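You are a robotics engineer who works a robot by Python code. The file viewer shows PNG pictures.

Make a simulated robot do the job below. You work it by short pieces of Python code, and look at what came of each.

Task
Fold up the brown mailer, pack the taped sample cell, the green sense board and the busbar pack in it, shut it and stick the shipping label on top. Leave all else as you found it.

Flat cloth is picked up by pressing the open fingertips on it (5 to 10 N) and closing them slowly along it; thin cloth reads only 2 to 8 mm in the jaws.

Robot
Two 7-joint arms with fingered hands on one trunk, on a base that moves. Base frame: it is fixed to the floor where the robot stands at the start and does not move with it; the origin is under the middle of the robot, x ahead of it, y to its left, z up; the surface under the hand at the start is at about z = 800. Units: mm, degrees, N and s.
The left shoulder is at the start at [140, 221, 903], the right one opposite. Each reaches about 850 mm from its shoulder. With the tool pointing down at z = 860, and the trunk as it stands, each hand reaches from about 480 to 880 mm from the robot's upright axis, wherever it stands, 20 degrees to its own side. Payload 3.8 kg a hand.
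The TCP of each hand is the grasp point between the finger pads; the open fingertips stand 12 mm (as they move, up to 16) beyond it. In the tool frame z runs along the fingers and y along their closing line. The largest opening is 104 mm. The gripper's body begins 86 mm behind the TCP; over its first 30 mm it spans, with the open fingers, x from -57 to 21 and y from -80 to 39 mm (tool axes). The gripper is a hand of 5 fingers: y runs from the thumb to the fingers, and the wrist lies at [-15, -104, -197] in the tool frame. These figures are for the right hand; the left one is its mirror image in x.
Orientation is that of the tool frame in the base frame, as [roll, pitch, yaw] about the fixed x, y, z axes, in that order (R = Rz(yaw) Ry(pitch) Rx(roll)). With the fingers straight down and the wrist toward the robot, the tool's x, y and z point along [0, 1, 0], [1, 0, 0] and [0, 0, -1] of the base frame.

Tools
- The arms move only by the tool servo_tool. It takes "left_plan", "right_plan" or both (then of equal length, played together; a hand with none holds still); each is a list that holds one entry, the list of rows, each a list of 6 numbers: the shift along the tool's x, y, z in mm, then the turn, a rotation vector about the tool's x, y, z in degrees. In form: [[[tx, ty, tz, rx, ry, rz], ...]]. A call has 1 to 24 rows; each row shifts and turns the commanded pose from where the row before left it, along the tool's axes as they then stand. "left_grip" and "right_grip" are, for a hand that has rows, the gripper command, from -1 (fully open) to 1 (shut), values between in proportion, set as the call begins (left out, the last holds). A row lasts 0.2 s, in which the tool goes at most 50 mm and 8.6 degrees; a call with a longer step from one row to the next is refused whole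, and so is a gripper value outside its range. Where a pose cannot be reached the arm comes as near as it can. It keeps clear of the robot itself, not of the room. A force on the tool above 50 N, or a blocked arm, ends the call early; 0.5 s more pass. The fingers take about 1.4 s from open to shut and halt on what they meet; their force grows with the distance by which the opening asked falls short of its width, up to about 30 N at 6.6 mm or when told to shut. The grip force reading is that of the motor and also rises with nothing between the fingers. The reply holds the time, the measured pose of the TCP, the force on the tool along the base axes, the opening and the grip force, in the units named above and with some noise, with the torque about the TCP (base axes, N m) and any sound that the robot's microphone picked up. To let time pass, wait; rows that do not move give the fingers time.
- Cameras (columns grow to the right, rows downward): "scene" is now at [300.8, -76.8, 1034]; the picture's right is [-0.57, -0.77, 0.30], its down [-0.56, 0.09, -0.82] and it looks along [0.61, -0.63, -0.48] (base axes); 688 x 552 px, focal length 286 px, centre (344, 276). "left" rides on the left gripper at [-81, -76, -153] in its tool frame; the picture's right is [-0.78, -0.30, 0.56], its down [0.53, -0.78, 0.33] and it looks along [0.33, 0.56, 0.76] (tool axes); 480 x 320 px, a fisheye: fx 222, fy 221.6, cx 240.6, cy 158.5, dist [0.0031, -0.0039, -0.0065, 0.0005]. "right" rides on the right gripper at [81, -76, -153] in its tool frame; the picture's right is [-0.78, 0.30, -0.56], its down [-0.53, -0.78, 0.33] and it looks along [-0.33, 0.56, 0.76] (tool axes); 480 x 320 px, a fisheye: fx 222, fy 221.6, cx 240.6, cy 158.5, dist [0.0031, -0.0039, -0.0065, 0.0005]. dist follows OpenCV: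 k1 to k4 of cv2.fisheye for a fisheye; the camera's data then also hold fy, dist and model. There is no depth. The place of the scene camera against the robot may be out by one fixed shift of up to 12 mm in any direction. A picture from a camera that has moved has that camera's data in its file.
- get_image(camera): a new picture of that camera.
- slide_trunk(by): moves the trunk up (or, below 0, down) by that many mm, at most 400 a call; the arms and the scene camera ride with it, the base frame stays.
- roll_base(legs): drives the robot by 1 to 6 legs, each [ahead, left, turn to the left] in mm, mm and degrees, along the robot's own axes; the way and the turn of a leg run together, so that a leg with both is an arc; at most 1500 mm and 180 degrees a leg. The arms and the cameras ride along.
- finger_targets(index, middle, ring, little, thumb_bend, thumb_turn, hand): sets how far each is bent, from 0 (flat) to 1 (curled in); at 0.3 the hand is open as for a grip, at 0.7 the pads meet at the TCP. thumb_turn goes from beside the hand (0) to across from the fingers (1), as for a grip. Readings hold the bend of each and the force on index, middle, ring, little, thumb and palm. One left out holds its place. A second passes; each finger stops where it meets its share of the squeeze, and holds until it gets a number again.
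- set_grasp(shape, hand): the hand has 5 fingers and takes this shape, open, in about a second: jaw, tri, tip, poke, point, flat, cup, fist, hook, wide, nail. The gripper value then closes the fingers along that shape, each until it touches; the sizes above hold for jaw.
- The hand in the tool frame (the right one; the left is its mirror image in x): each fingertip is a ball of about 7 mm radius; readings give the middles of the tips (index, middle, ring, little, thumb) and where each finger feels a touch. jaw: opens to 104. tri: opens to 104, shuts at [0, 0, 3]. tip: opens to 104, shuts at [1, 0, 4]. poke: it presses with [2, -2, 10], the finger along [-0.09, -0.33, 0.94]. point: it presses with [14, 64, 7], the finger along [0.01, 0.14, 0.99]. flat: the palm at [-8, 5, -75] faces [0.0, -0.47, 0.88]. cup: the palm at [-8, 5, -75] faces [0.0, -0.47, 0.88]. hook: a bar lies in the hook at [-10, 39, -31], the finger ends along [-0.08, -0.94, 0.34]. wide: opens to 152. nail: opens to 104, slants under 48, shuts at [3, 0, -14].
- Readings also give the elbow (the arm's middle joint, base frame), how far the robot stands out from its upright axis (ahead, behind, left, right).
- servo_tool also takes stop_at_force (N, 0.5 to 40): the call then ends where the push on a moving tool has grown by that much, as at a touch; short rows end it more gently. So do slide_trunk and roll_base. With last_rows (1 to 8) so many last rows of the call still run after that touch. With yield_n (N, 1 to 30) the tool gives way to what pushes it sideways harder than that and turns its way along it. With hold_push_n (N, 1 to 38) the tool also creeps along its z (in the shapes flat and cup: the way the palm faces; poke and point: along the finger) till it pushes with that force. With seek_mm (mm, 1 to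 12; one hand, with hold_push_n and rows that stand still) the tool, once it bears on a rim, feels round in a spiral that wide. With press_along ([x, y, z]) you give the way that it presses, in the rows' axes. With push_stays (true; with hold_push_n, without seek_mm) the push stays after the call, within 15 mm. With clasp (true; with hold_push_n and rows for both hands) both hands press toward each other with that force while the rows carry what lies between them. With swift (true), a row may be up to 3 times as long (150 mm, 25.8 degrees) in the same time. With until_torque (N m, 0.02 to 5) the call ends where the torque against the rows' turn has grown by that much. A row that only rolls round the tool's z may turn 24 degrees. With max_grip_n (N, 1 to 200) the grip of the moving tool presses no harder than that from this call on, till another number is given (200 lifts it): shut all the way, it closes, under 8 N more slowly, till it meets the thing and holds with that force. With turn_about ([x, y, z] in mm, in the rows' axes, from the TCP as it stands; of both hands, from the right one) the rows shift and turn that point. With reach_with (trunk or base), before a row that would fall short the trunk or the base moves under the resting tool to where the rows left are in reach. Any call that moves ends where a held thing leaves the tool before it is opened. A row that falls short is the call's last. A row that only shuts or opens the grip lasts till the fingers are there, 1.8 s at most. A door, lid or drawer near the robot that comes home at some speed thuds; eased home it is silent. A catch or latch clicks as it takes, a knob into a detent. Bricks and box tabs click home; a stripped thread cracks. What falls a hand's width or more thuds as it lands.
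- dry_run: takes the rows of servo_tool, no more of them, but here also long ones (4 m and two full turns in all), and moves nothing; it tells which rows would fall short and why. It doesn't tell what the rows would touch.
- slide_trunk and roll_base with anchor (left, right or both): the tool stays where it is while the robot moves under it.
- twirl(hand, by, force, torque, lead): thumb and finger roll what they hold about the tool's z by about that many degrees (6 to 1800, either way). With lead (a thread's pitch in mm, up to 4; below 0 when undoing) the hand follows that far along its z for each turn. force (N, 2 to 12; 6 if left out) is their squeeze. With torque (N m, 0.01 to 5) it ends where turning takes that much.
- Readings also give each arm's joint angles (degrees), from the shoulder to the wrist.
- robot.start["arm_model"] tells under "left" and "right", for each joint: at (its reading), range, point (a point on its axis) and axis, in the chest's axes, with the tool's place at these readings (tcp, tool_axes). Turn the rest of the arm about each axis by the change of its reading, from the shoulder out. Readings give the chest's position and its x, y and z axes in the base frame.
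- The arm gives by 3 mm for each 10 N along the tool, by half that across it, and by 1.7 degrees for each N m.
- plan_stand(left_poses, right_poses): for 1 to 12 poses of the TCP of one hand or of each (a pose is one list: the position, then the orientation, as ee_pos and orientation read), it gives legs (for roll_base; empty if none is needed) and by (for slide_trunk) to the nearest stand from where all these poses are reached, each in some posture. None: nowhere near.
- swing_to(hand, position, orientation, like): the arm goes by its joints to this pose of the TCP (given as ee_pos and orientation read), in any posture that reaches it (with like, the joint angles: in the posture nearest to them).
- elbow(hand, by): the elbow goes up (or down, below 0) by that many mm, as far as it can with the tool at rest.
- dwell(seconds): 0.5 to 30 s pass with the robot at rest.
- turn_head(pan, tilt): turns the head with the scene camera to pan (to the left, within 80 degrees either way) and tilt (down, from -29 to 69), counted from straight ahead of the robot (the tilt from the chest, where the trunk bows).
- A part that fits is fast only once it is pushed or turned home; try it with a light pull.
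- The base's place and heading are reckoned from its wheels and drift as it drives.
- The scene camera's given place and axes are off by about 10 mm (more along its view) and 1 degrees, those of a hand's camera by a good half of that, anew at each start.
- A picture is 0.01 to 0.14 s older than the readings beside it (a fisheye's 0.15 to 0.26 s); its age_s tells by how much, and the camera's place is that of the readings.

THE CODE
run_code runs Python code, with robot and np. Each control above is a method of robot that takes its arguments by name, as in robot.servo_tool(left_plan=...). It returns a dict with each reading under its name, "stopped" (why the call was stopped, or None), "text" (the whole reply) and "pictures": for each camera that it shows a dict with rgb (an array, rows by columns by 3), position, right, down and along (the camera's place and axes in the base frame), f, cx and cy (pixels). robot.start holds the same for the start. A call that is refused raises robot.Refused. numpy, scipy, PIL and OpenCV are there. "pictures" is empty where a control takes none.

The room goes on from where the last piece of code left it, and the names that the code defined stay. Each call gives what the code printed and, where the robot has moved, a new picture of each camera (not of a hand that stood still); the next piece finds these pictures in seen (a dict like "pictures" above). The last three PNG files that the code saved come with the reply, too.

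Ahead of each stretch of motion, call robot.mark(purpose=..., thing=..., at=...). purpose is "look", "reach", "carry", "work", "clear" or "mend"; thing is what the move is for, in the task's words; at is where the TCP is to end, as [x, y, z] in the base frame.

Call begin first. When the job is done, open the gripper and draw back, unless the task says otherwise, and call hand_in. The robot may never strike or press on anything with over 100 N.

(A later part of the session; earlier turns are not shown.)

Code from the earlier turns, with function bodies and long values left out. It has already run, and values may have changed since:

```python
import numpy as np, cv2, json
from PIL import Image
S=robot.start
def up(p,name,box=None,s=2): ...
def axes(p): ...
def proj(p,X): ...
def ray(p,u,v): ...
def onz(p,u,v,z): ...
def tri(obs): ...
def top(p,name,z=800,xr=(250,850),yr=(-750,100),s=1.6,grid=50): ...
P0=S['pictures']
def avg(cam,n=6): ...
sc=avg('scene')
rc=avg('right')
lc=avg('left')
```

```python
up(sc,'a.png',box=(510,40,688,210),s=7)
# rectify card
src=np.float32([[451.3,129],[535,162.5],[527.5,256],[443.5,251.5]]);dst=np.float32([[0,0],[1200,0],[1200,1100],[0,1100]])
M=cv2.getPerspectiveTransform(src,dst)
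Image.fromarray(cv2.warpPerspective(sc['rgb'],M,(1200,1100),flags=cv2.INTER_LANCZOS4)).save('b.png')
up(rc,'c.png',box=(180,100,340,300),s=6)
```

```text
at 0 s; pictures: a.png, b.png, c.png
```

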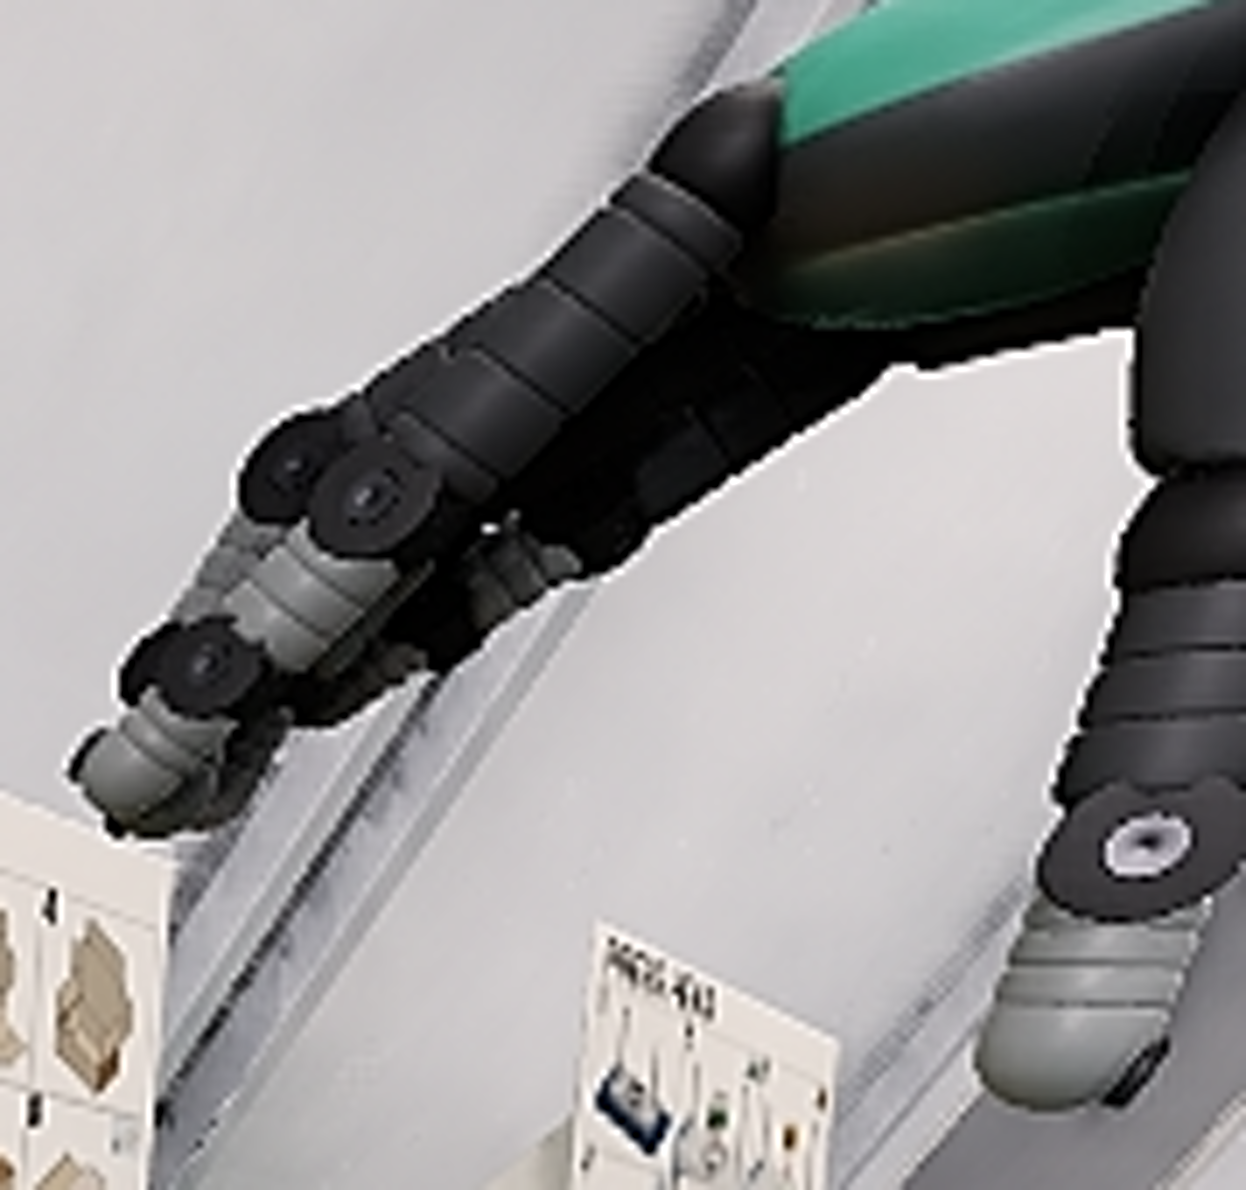

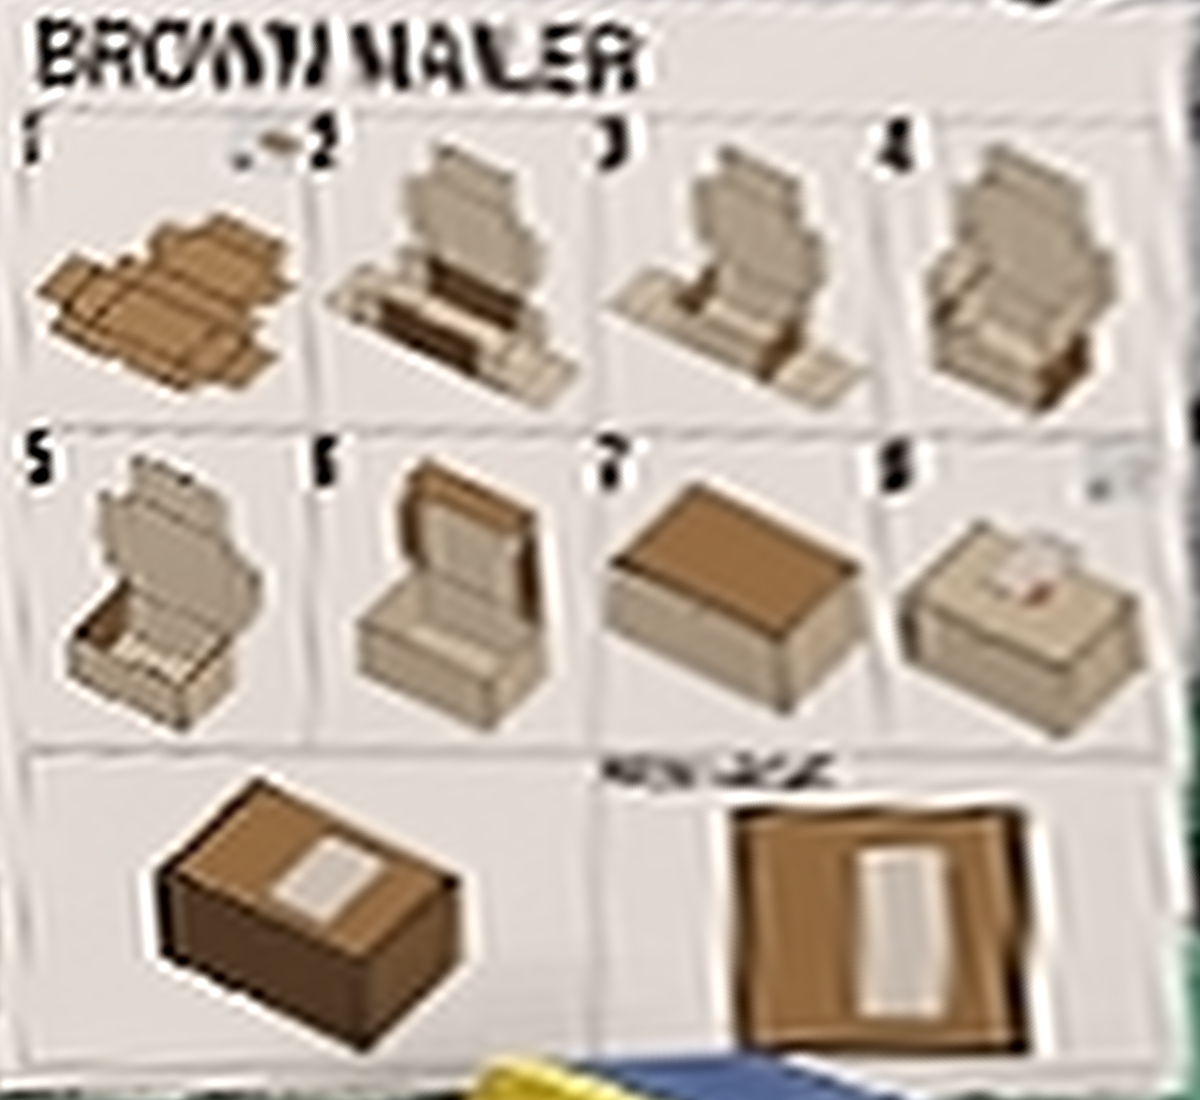

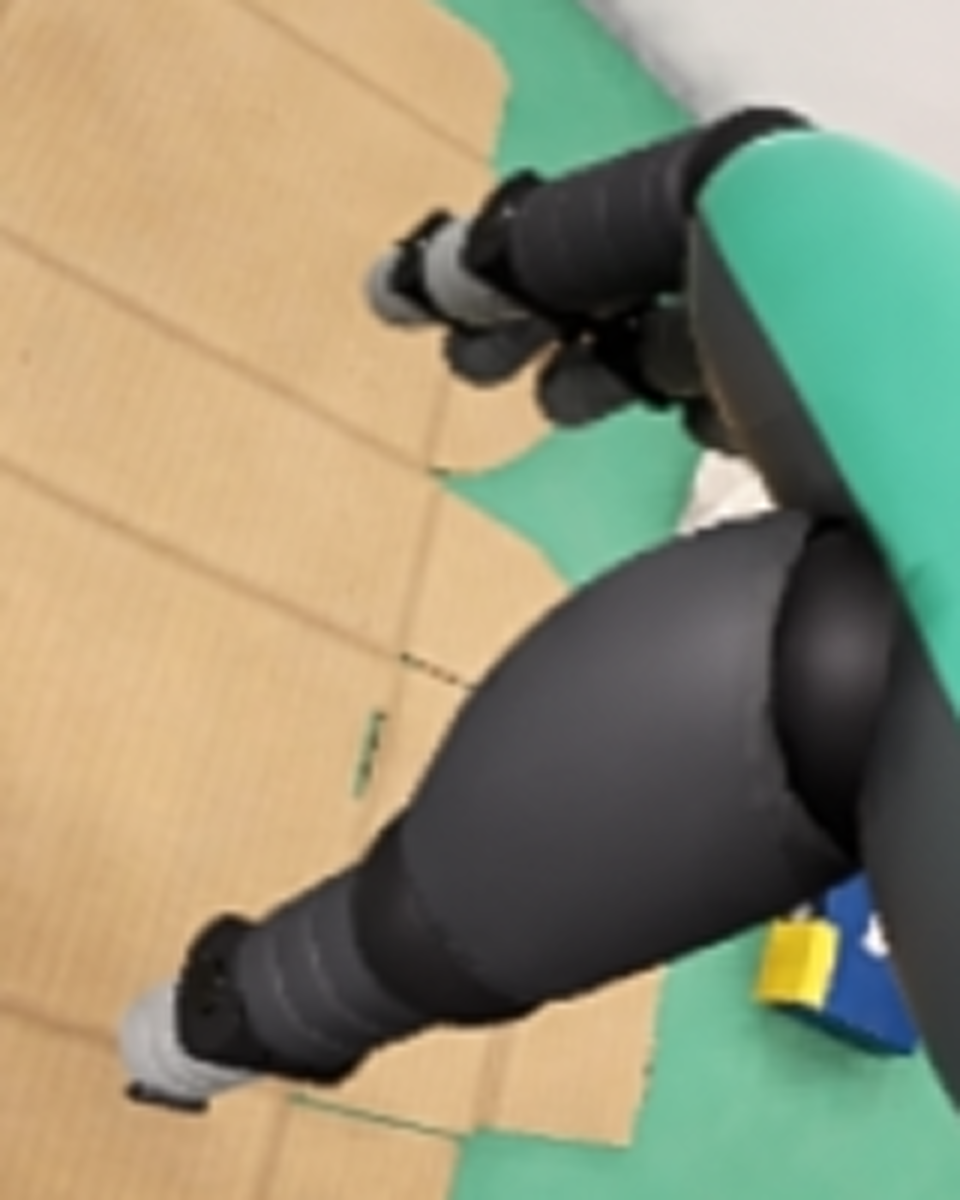

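```python
LOG=[]
def show(r,keys=('ee_pos','orientation','contact_force','torque','width','finger forces','joint angles','elbow'),hands=('left','right')):
    global R
    R=r; LOG.append(r)
    print('t',r['clock'],'stopped:',r['stopped'])
    for h in hands:
        print(h,' '.join(f"{k}={np.round(r[h+'_'+k],2).tolist()}" for k in keys if h+'_'+k in r))
    known=set(S.keys())
    for k in r:
        if k not in known: print('  *',k,r[k])
robot.mark(purpose="reach",thing="brown mailer",at=[389,-446,1053])
r=robot.slide_trunk(by=250,anchor='both')
show(r); print(r['text'])
```

```text
t 4.4 stopped: None
left ee_pos=[496.1, -59.0, 1076.1] orientation=[-179.9, 0.0, 90.0] contact_force=[-0.6, -0.6, 0.1] torque=[0.02, -0.02, 0.0] width=103.7 finger forces=[0.1, 0.0, 0.0, 0.0, 0.0, 0.1] joint angles=[107.9, 16.4, -91.1, 98.3, 65.9, -85.7, 83.1] elbow=[319.6, 275.5, 1262.8]
right ee_pos=[388.6, -447.1, 1050.9] orientation=[-179.9, -0.1, 90.0] contact_force=[-0.7, 0.1, 0.1] torque=[-0.02, 0.02, 0.03] width=103.8 finger forces=[0.0, 0.0, 0.1, 0.1, 0.0, 0.0] joint angles=[66.9, 114.6, -59.8, 123.0, 93.2, -51.2, 14.4] elbow=[-45.2, -496.3, 1258.1]
clock: 4.4
left_ee_pos: [496.1, -59.0, 1076.1]
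left_orientation: [-179.9, 0.0, 90.0]
left_contact_force: [-0.6, -0.6, 0.1]
left_torque: [0.02, -0.02, 0.0]
left_width: 103.7
left_gripper_force: 0.0
left_shape: jaw
left_bend: [0.3, 0.3, 0.3, 0.3, 0.3, 0.97]
left_finger forces: [0.1, 0.0, 0.0, 0.0, 0.0, 0.1]
left_fingertips: [[-6.2, 57.8, 3.5], [11.8, 59.6, 5.2], [27.6, 60.6, -0.4], [43.3, 56.5, -19.1], [0.7, -59.0, 2.3]]
left_joint angles: [107.9, 16.4, -91.1, 98.3, 65.9, -85.7, 83.1]
left_elbow: [319.6, 275.5, 1262.8]
right_ee_pos: [388.6, -447.1, 1050.9]
right_orientation: [-179.9, -0.1, 90.0]
right_contact_force: [-0.7, 0.1, 0.1]
right_torque: [-0.02, 0.02, 0.03]
right_width: 103.8
right_gripper_force: 0.1
right_shape: jaw
right_bend: [0.3, 0.3, 0.3, 0.3, 0.3, 0.97]
right_finger forces: [0.0, 0.0, 0.1, 0.1, 0.0, 0.0]
right_fingertips: [[5.8, 57.8, 3.1], [-10.1, 59.0, 4.1], [-28.5, 59.2, -0.2], [-43.6, 57.2, -19.3], [0.6, -59.5, 2.1]]
right_joint angles: [66.9, 114.6, -59.8, 123.0, 93.2, -51.2, 14.4]
right_elbow: [-45.2, -496.3, 1258.1]
trunk travel left (down, up): [-275.0, 181.0]
robot x, y, heading: [0.8, 2.0, -0.1]
stands out: [572.0, 316.0, 329.0, 561.0]
chest position: [-5.0, -0.7, 1203.1]
chest axes: [[0.9961, 0.0, -0.0885], [0.0, 1.0, 0.0001], [0.0885, -0.0001, 0.9961]]
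head pan, tilt: [-39.9, 8.4]
at 4 s; pictures: scene
```

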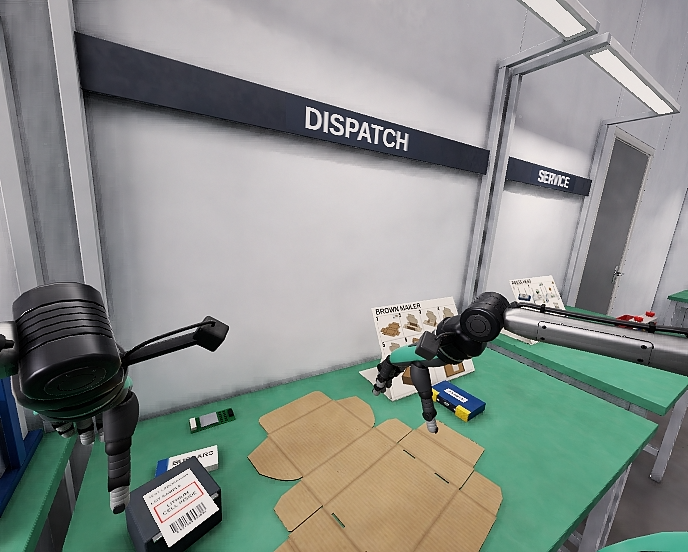

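```python
P1=r['pictures'].get('scene') or robot.get_image(camera='scene')['pictures']['scene']
robot.mark(purpose="reach",thing="brown mailer",at=[352,-933,1051])
r=robot.roll_base(legs=[[-78,-513,3.9]])
show(r); print(r['robot x, y, heading'],r['chest position'])
robot.mark(purpose="look",thing="brown mailer",at=[352,-933,1051])
r=robot.turn_head(pan=0,tilt=45)
print(r['head pan, tilt'],r['pictures'].keys())
sc2=avg('scene'); rc2=avg('right'); lc2=avg('left')
print({k:v for k,v in sc2.items() if k!='rgb'})
up(sc2,'a.png',s=2); up(rc2,'b.png',s=3); up(lc2,'c.png',s=3)
```

```text
t 8.5 stopped: None
left ee_pos=[437.2, -550.3, 1076.7] orientation=[180.0, 0.0, 94.4] contact_force=[-0.3, 0.8, 0.1] torque=[-0.03, 0.02, 0.03] width=103.7 finger forces=[0.0, 0.0, 0.0, 0.0, 0.0, 0.1] joint angles=[108.0, 16.4, -91.1, 98.3, 65.9, -85.8, 83.0] elbow=[231.6, -228.3, 1262.7]
right ee_pos=[358.7, -942.8, 1053.3] orientation=[-180.0, 0.0, 94.4] contact_force=[0.2, -0.1, 0.1] torque=[-0.04, 0.02, 0.01] width=103.8 finger forces=[0.0, 0.0, 0.0, 0.1, 0.0, 0.0] joint angles=[66.9, 114.6, -59.7, 123.0, 93.2, -51.3, 14.5] elbow=[-66.5, -1025.8, 1259.2]
[-62.6, -526.2, 4.3] [-66.2, -528.1, 1201.9]
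[0.1, 45.1] dict_keys([])
{'position': array([  73.6, -517.7, 1308.5]), 'right': array([ 7.69e-02, -9.97e-01, -3.00e-04]), 'down': array([-0.7652, -0.0588, -0.6411]), 'along': array([ 0.6392,  0.0495, -0.7675]), 'f': 286.5, 'cx': 344.0, 'cy': 276.0, 'age_s': 0.062}
at 10 s; pictures: scene, right, left, a.png, b.png, c.png
```

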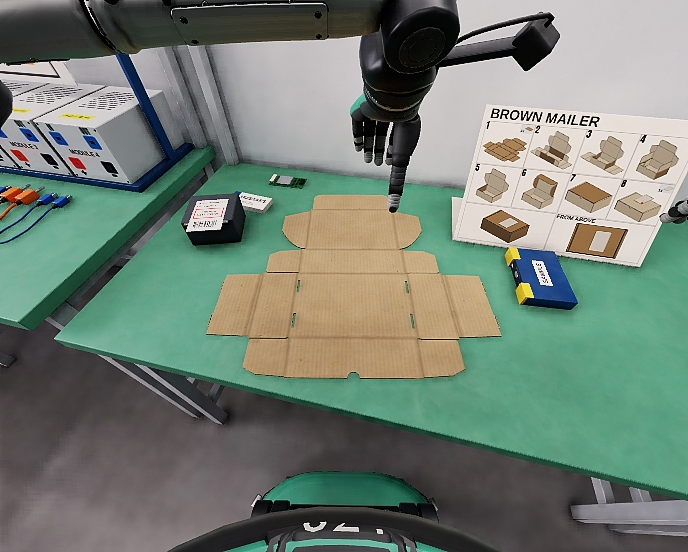

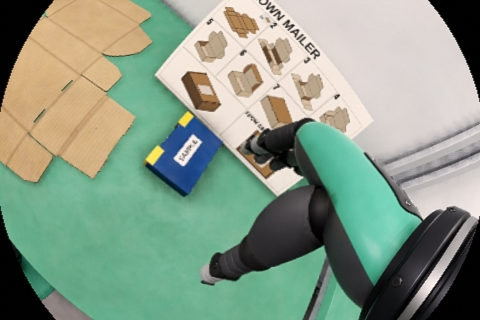

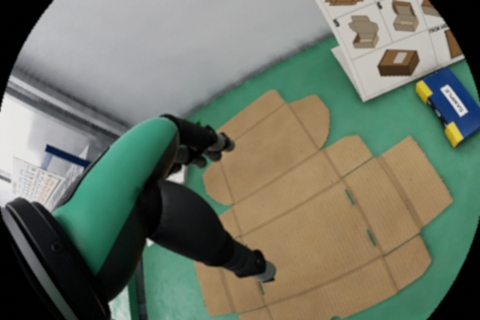

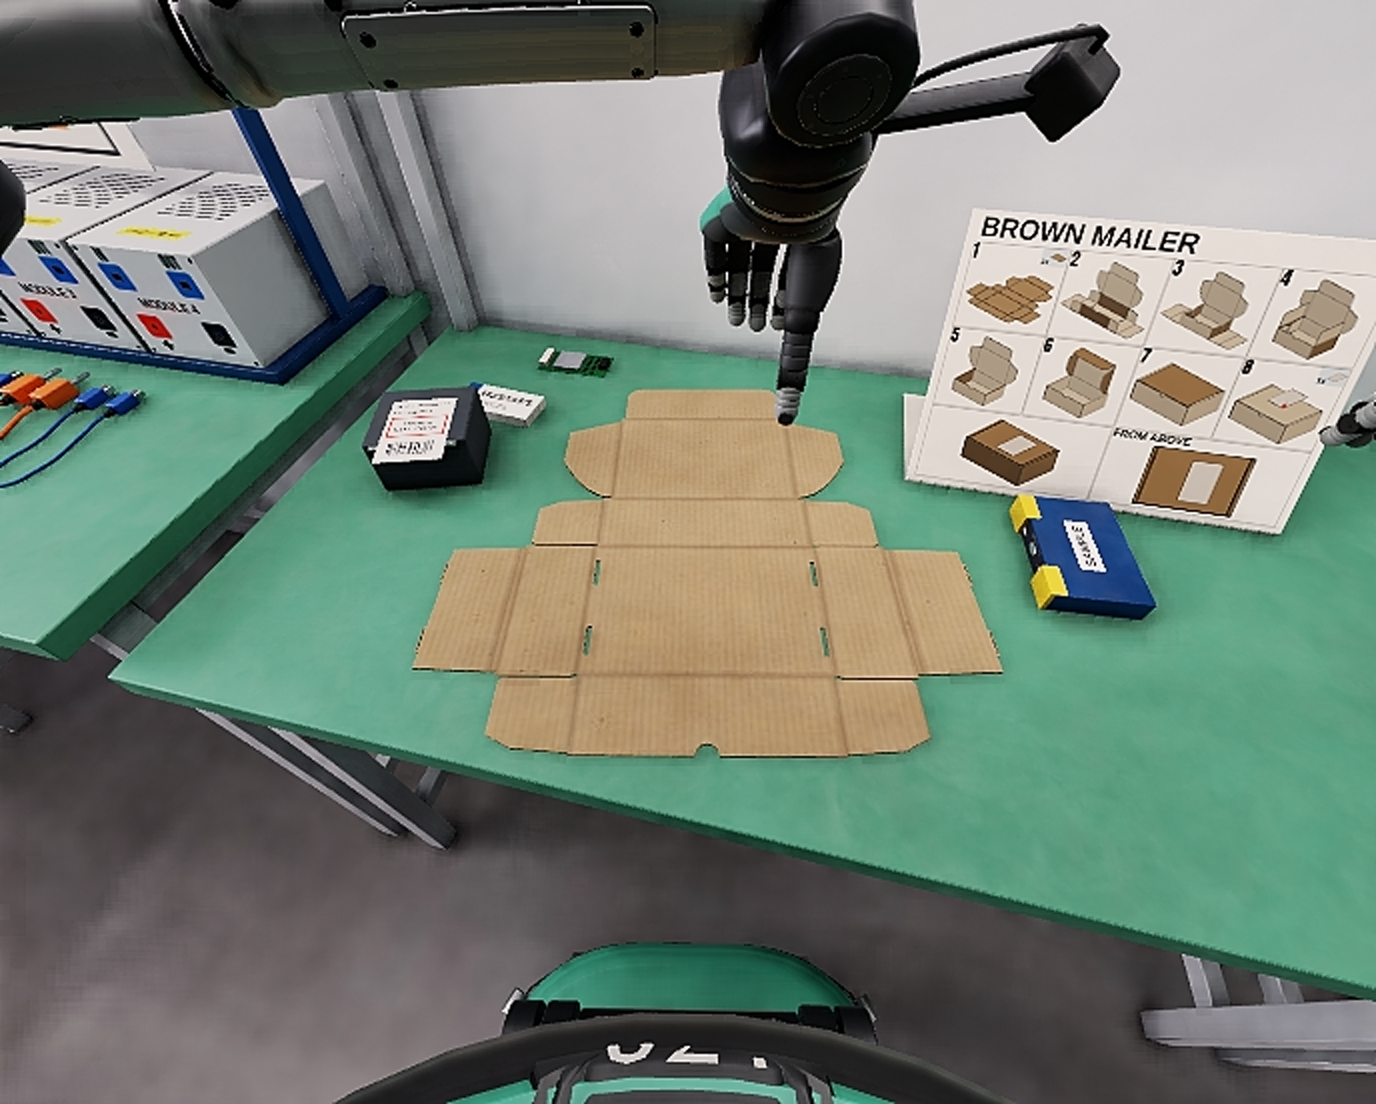

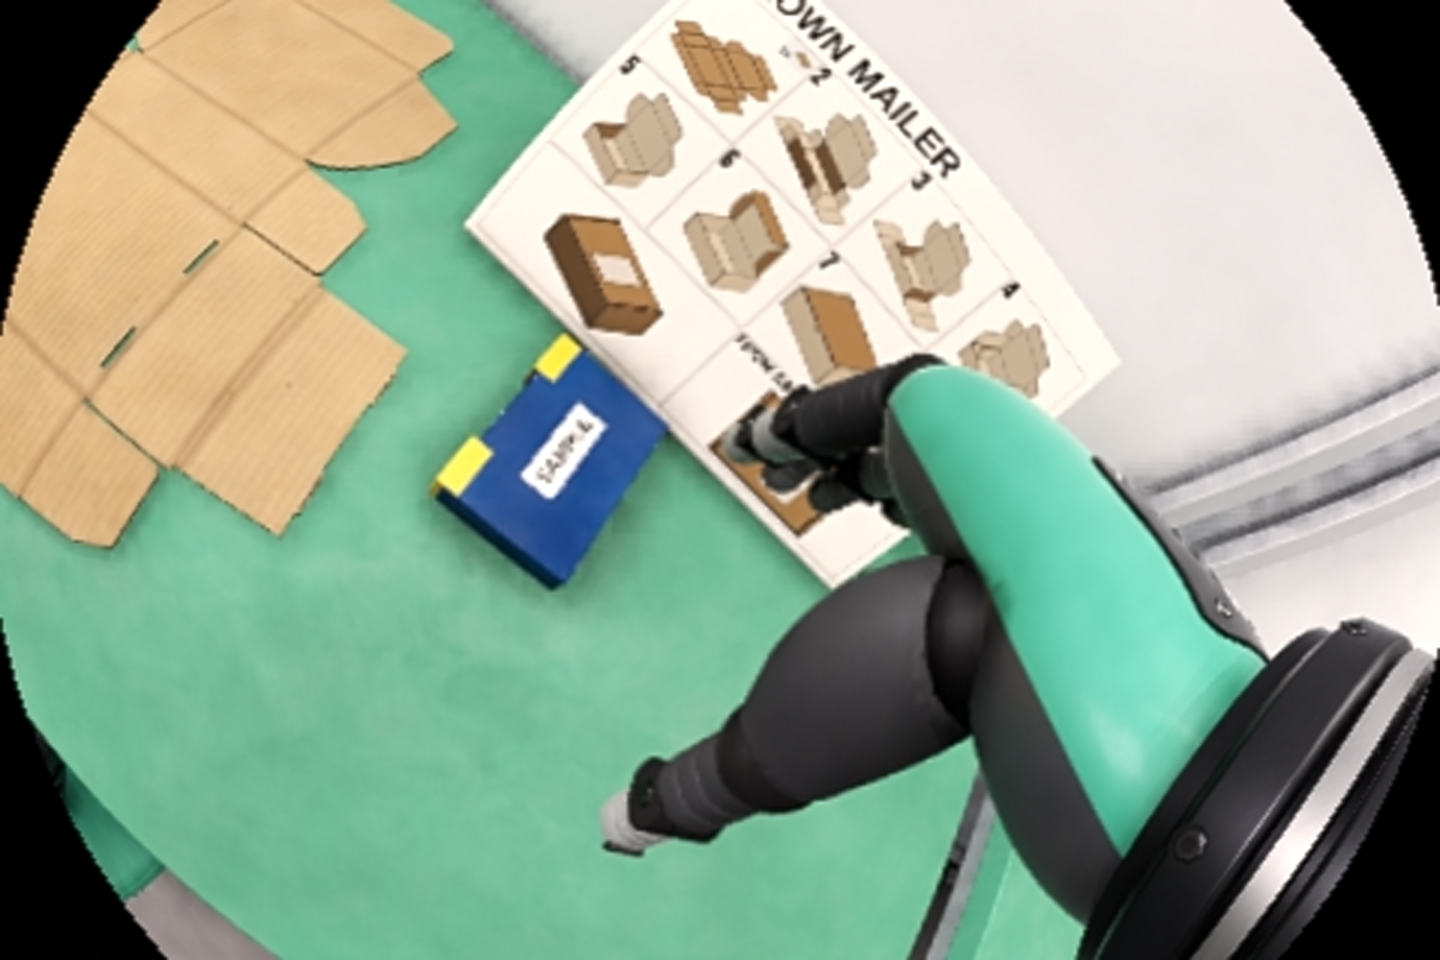

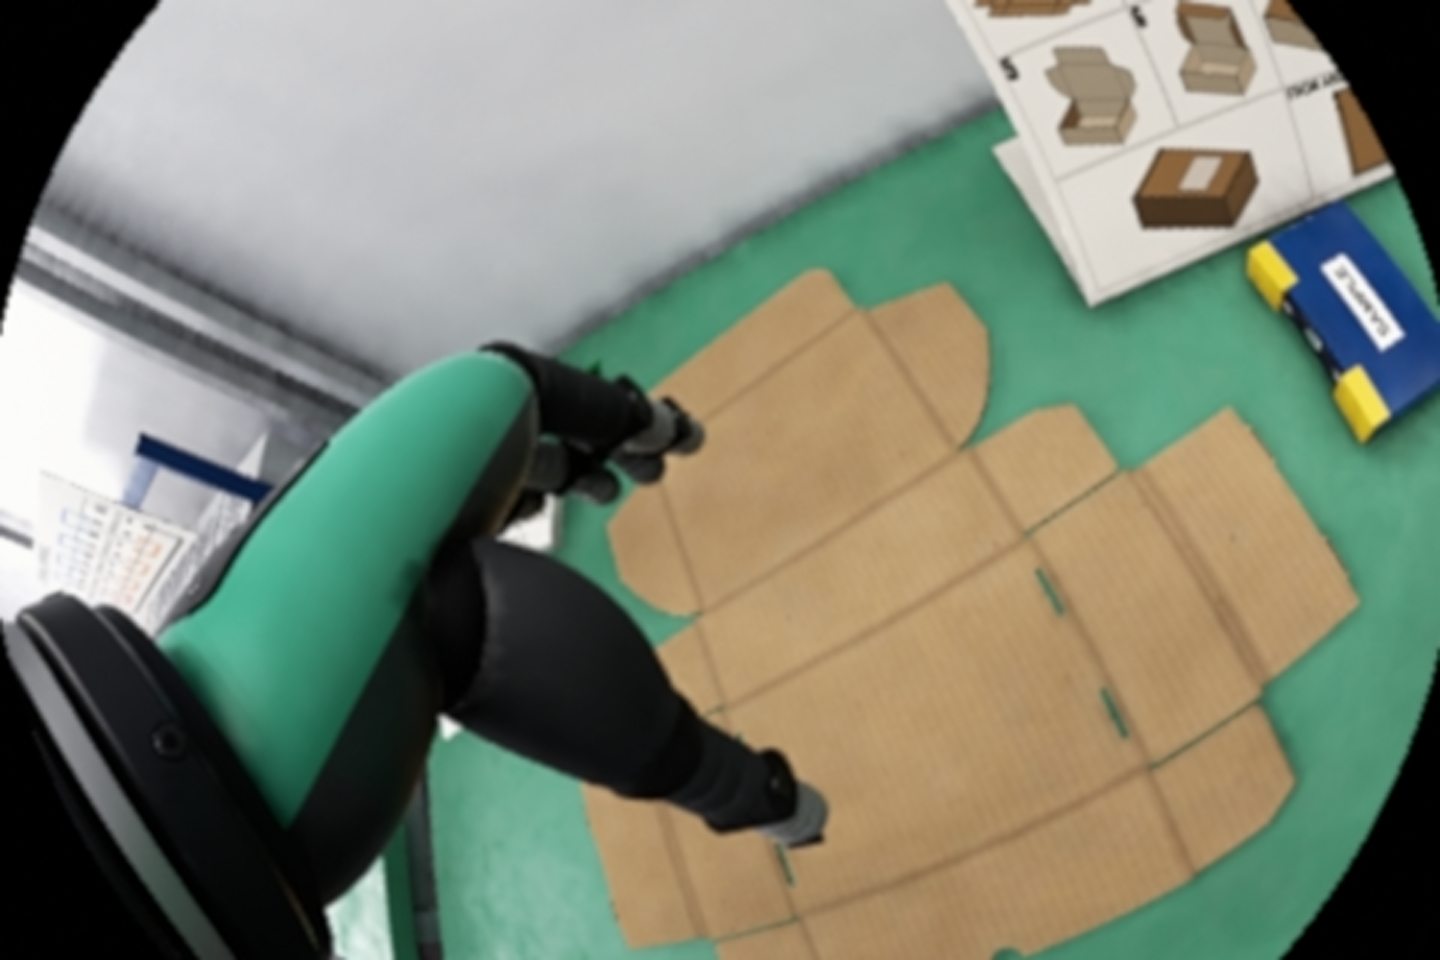

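```python
from scipy.spatial.transform import Rotation as Ro
from scipy.optimize import least_squares
def px(d,s): return {k:(np.array(v)+0.5)/s-0.5 for k,v in d.items()}
OBS=[('scene',0,sc,px(dict(A=(958,811),B=(750,622),C=(911,570),D=(1082,681),E=(690,559),F=(851,529),G=(755,988),H=(554,701),I=(980,553),J=(1113,634),K=(540,486),L=(797,471),s1=(797,657),s2=(902,753),s3=(945,594),s4=(1032,653)),2)),
('right',0,rc,px(dict(A=(322,717),B=(433,470),C=(741,628),D=(685,848),E=(490,383),F=(760,536),G=(95,567),H=(218,361),J=(860,872),K=(490,227),s1=(412,530),s2=(354,659),s3=(725,676)),3)),
('scene',1,sc2,px(dict(A=(577,676),B=(598,546),C=(815,546),D=(835,678),E=(611,497),F=(799,498),G=(412,668),H=(455,549),I=(960,553),J=(1002,673),K=(569,433),L=(837,434),s1=(597,572),s2=(588,640),s3=(814,573),s4=(825,642)),2)),
('right',1,rc2,px(dict(C=(244,225),D=(87,402),F=(307,161),I=(406,352),J=(279,535),L=(457,127),s3=(202,257),s4=(118,347)),3)),
('left',1,lc2,px(dict(A=(797,918),B=(725,707),C=(1026,535),D=(1151,768),E=(700,612),F=(964,449),G=(630,948),I=(1228,408),J=(1359,603),L=(947,283),s3=(1050,591),s4=(1115,713)),3)),
('left',0,lc,{k:proj(lc,[v[0],v[1],800]) for k,v in dict(B=(485,-365),E=(565,-368),G=(308,-213),H=(463,-201),K=(688,-287),s1=(444,-374)).items()})]
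CAL={'scene':np.zeros(6),'left':np.zeros(6),'right':np.zeros(6)}
def cor(p,c):
    q=dict(p);A=axes(p)
    q['position']=np.array(p['position'],float)+c[:3]@A
    B=Ro.from_rotvec(np.radians(c[3:6])).as_matrix().T@A
    q['right'],q['down'],q['along']=B
    return q
def Rz(a): return Ro.from_euler('z',a,degrees=True).as_matrix()
def Rot(r,h): return Ro.from_euler('xyz',r[h+'_orientation'],degrees=True).as_matrix()
def tips(r,h): return np.array(r[h+'_ee_pos'])+np.array(r[h+'_fingertips'])@Rot(r,h).T
def model(g):
    a,b,e,ev,gv,gu,ku,kv,su,sv=g
    return dict(A=(-a,b),B=(a,b),C=(a,-b),D=(-a,-b),E=(e,ev),F=(e,-ev),G=(-gu,gv),H=(gu,gv),I=(gu,-gv),J=(-gu,-gv),K=(ku,kv),L=(ku,-kv),s1=(su,sv),s2=(-su,sv),s3=(su,-sv),s4=(-su,-sv))
T1=LOG[-1]
TIPOBS=[('scene',sc,tips(S,'right')[4],((1075/7+510-.5),(1052/7+40-.5))),('scene',sc,tips(S,'right')[0],((128/7+510-.5),(765/7+40-.5))),
('scene',sc2,tips(T1,'left')[4],(785.5/2-.25,412/2-.25)),('scene',sc2,tips(T1,'left')[0],(779/2-.25,325/2-.25)),('scene',sc2,tips(T1,'left')[1],(758/2-.25,324/2-.25)),('scene',sc2,tips(T1,'left')[2],(737/2-.25,318/2-.25)),
('right',rc,tips(S,'right')[4],(180+172/6-.4,100+1042/6-.4)),('right',rc,tips(S,'right')[0],(180+402/6-.4,100+290/6-.4)),('left',lc2,tips(T1,'left')[4],(803/3-.33,814/3-.33)),('left',lc2,tips(T1,'left')[0],(686/3-.33,433/3-.33))]
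def res(x):
    c={'scene':x[:6],'left':x[6:12],'right':x[12:18]};z=x[18];g=x[25:35];m=model(g);out=[]
    for cam,st,p,o in OBS:
        q=cor(p,c[cam]);ps=x[19+3*st:22+3*st]
        for k,uv in o.items():
            X=Rz(ps[2])@np.array([*m[k],0])+[ps[0],ps[1],z]; out+=list((proj(q,X)-uv)/0.6)
    for cam,p,X,uv in TIPOBS: out+=list((proj(cor(p,c[cam]),X)-uv)/1.5)
    out+=list(x[:3]/8)+list(x[3:6]/1)+list(x[6:9]/4)+list(x[9:12]/.6)+list(x[12:15]/4)+list(x[15:18]/.6)
    out+=list((x[19:22]-x[22:25])/[8,8,.6])
    return np.array(out)
x0=np.r_[np.zeros(18),808,405,-482,4,405,-482,4,82,122,160,118,288,76,285,192,42,116]
sol=least_squares(res,x0,loss='soft_l1');x=sol.x
np.set_printoptions(precision=2,suppress=True,linewidth=160)
print(x[:18].reshape(3,6),x[18],x[19:25],x[25:]);print(np.sqrt(np.diag(np.linalg.inv(sol.jac.T@sol.jac))));print(np.round(sol.fun,1))
CAL={'scene':x[:6],'left':x[6:12],'right':x[12:18]};ZB=x[18];BP0=x[19:22].copy();BP=x[22:25].copy()
def topb(p,name,bp,z,ur=(-190,430),vr=(-320,320),s=2.2,grid=20):
    W=int((vr[1]-vr[0])*s);H=int((ur[1]-ur[0])*s)
    V,U=np.meshgrid(vr[1]-np.arange(W)/s,ur[1]-np.arange(H)/s)
    X=np.stack([U,V,0*U],-1)@Rz(bp[2]).T+[bp[0],bp[1],z]
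    uv=proj(p,X).astype(np.float32)
    im=cv2.remap(np.ascontiguousarray(p['rgb']),uv[...,0],uv[...,1],cv2.INTER_CUBIC)
    if grid:
        ov=im.copy()
        for u in range(int(np.ceil(ur[0]/grid))*grid,ur[1],grid):
            rr=int(round((ur[1]-u)*s)); cv2.line(ov,(0,rr),(W,rr),(255,255,255),1)
            for I_ in(im,ov):cv2.putText(I_,str(u),(2,rr-2),0,0.4,(255,0,0),1)
        for v in range(int(np.ceil(vr[0]/grid))*grid,vr[1],grid):
            c=int(round((vr[1]-v)*s)); cv2.line(ov,(c,0),(c,H),(255,255,255),1)
            for I_ in(im,ov):cv2.putText(I_,str(v),(c+2,12),0,0.4,(255,0,0),1)
        im=cv2.addWeighted(im,0.75,ov,0.25,0)
    if name: Image.fromarray(im).save(name)
    return im
topb(cor(sc,CAL['scene']),'a.png',BP0,ZB);topb(cor(rc,CAL['right']),'b.png',BP0,ZB);topb(cor(sc2,CAL['scene']),'c.png',BP,ZB,ur=(-260,560),vr=(-560,560),s=1.35,grid=50)
```

```text
[[ 1.08 13.61 -5.71  0.22 -0.67 -0.55]
 [-2.07 -0.94  6.97 -0.12  0.03  0.11]
 [ 4.37 -2.67  6.95  0.1   0.28 -0.22]] 801.6164031703365 [ 414.33 -490.4     4.77  409.08 -504.41    4.67] [ 84.13 125.24 162.47 118.28 288.34  75.82 289.55 184.23  43.69 120.18]
[1.16 1.15 1.31 0.12 0.13 0.12 1.64 1.54 1.33 0.23 0.24 0.15 1.33 1.51 1.3  0.2  0.25 0.15 1.56 0.88 1.41 0.14 1.21 1.29 0.14 0.49 0.67 0.99 0.82 1.27 0.5
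 1.73 1.08 0.37 0.64]
[ 0.3  0.7  0.2 -0.   1.4 -0.6 -2.   1.3 -0.6  0.3 -1.9 -0.   0.6  0.  -0.4 -1.4  1.4 -0.2  0.1 -0.9 -0.5  0.1  2.   0.1 -1.2  0.2 -0.1  0.3  0.3 -0.  -0.
 -0.1 -0.4  0.3 -0.5  0.6  1.   0.2  1.6  0.   0.3  0.5 -1.6 -0.5 -0.6  0.1 -0.  -0.8 -2.4 -0.4  0.4 -0.6  0.1 -0.7  0.3 -0.7  0.1  0.1  0.3  0.  -0.8 -0.9
 -1.4  0.1  0.8  0.  -1.1  0.4  0.4  0.3  0.8 -0.8 -0.   0.5 -2.5 -0.4  0.4 -1.2  2.   0.  -0.3  0.1  0.4  0.3 -0.2  0.1 -0.4  0.6 -0.2 -0.2  0.1  0.  -1.5
 -0.6 -0.1  0.3  1.3  0.8  0.4  1.1  0.9 -0.3 -0.1  0.4 -0.1  0.9  0.7 -0.1 -0.6 -0.1  0.1  0.  -0.9 -0.2  0.4  0.7 -1.5 -0.1 -0.8  0.1  0.7 -0.3 -0.5 -0.3
  0.6 -0.1 -0.1  0.4 -0.5  0.4  0.5 -0.1 -0.7  1.1  0.6 -1.7  0.6  0.2  1.2 -0.4 -0.  -0.2 -0.2 -0.1  1.3  0.9  0.   0.1  0.4 -0.3 -0.3  0.3  0.2 -0.2 -0.4
 -1.2  0.  -0.1 -1.3 -0.7  0.7  1.2  0.1  1.7 -0.7  0.2 -0.7 -0.5 -0.5 -0.2  1.7 -0.2  0.1  0.2  1.1 -0.7  1.7  0.2  0.5 -0.4  0.7  1.8  0.2]
at 10 s; pictures: a.png, b.png, c.png
```

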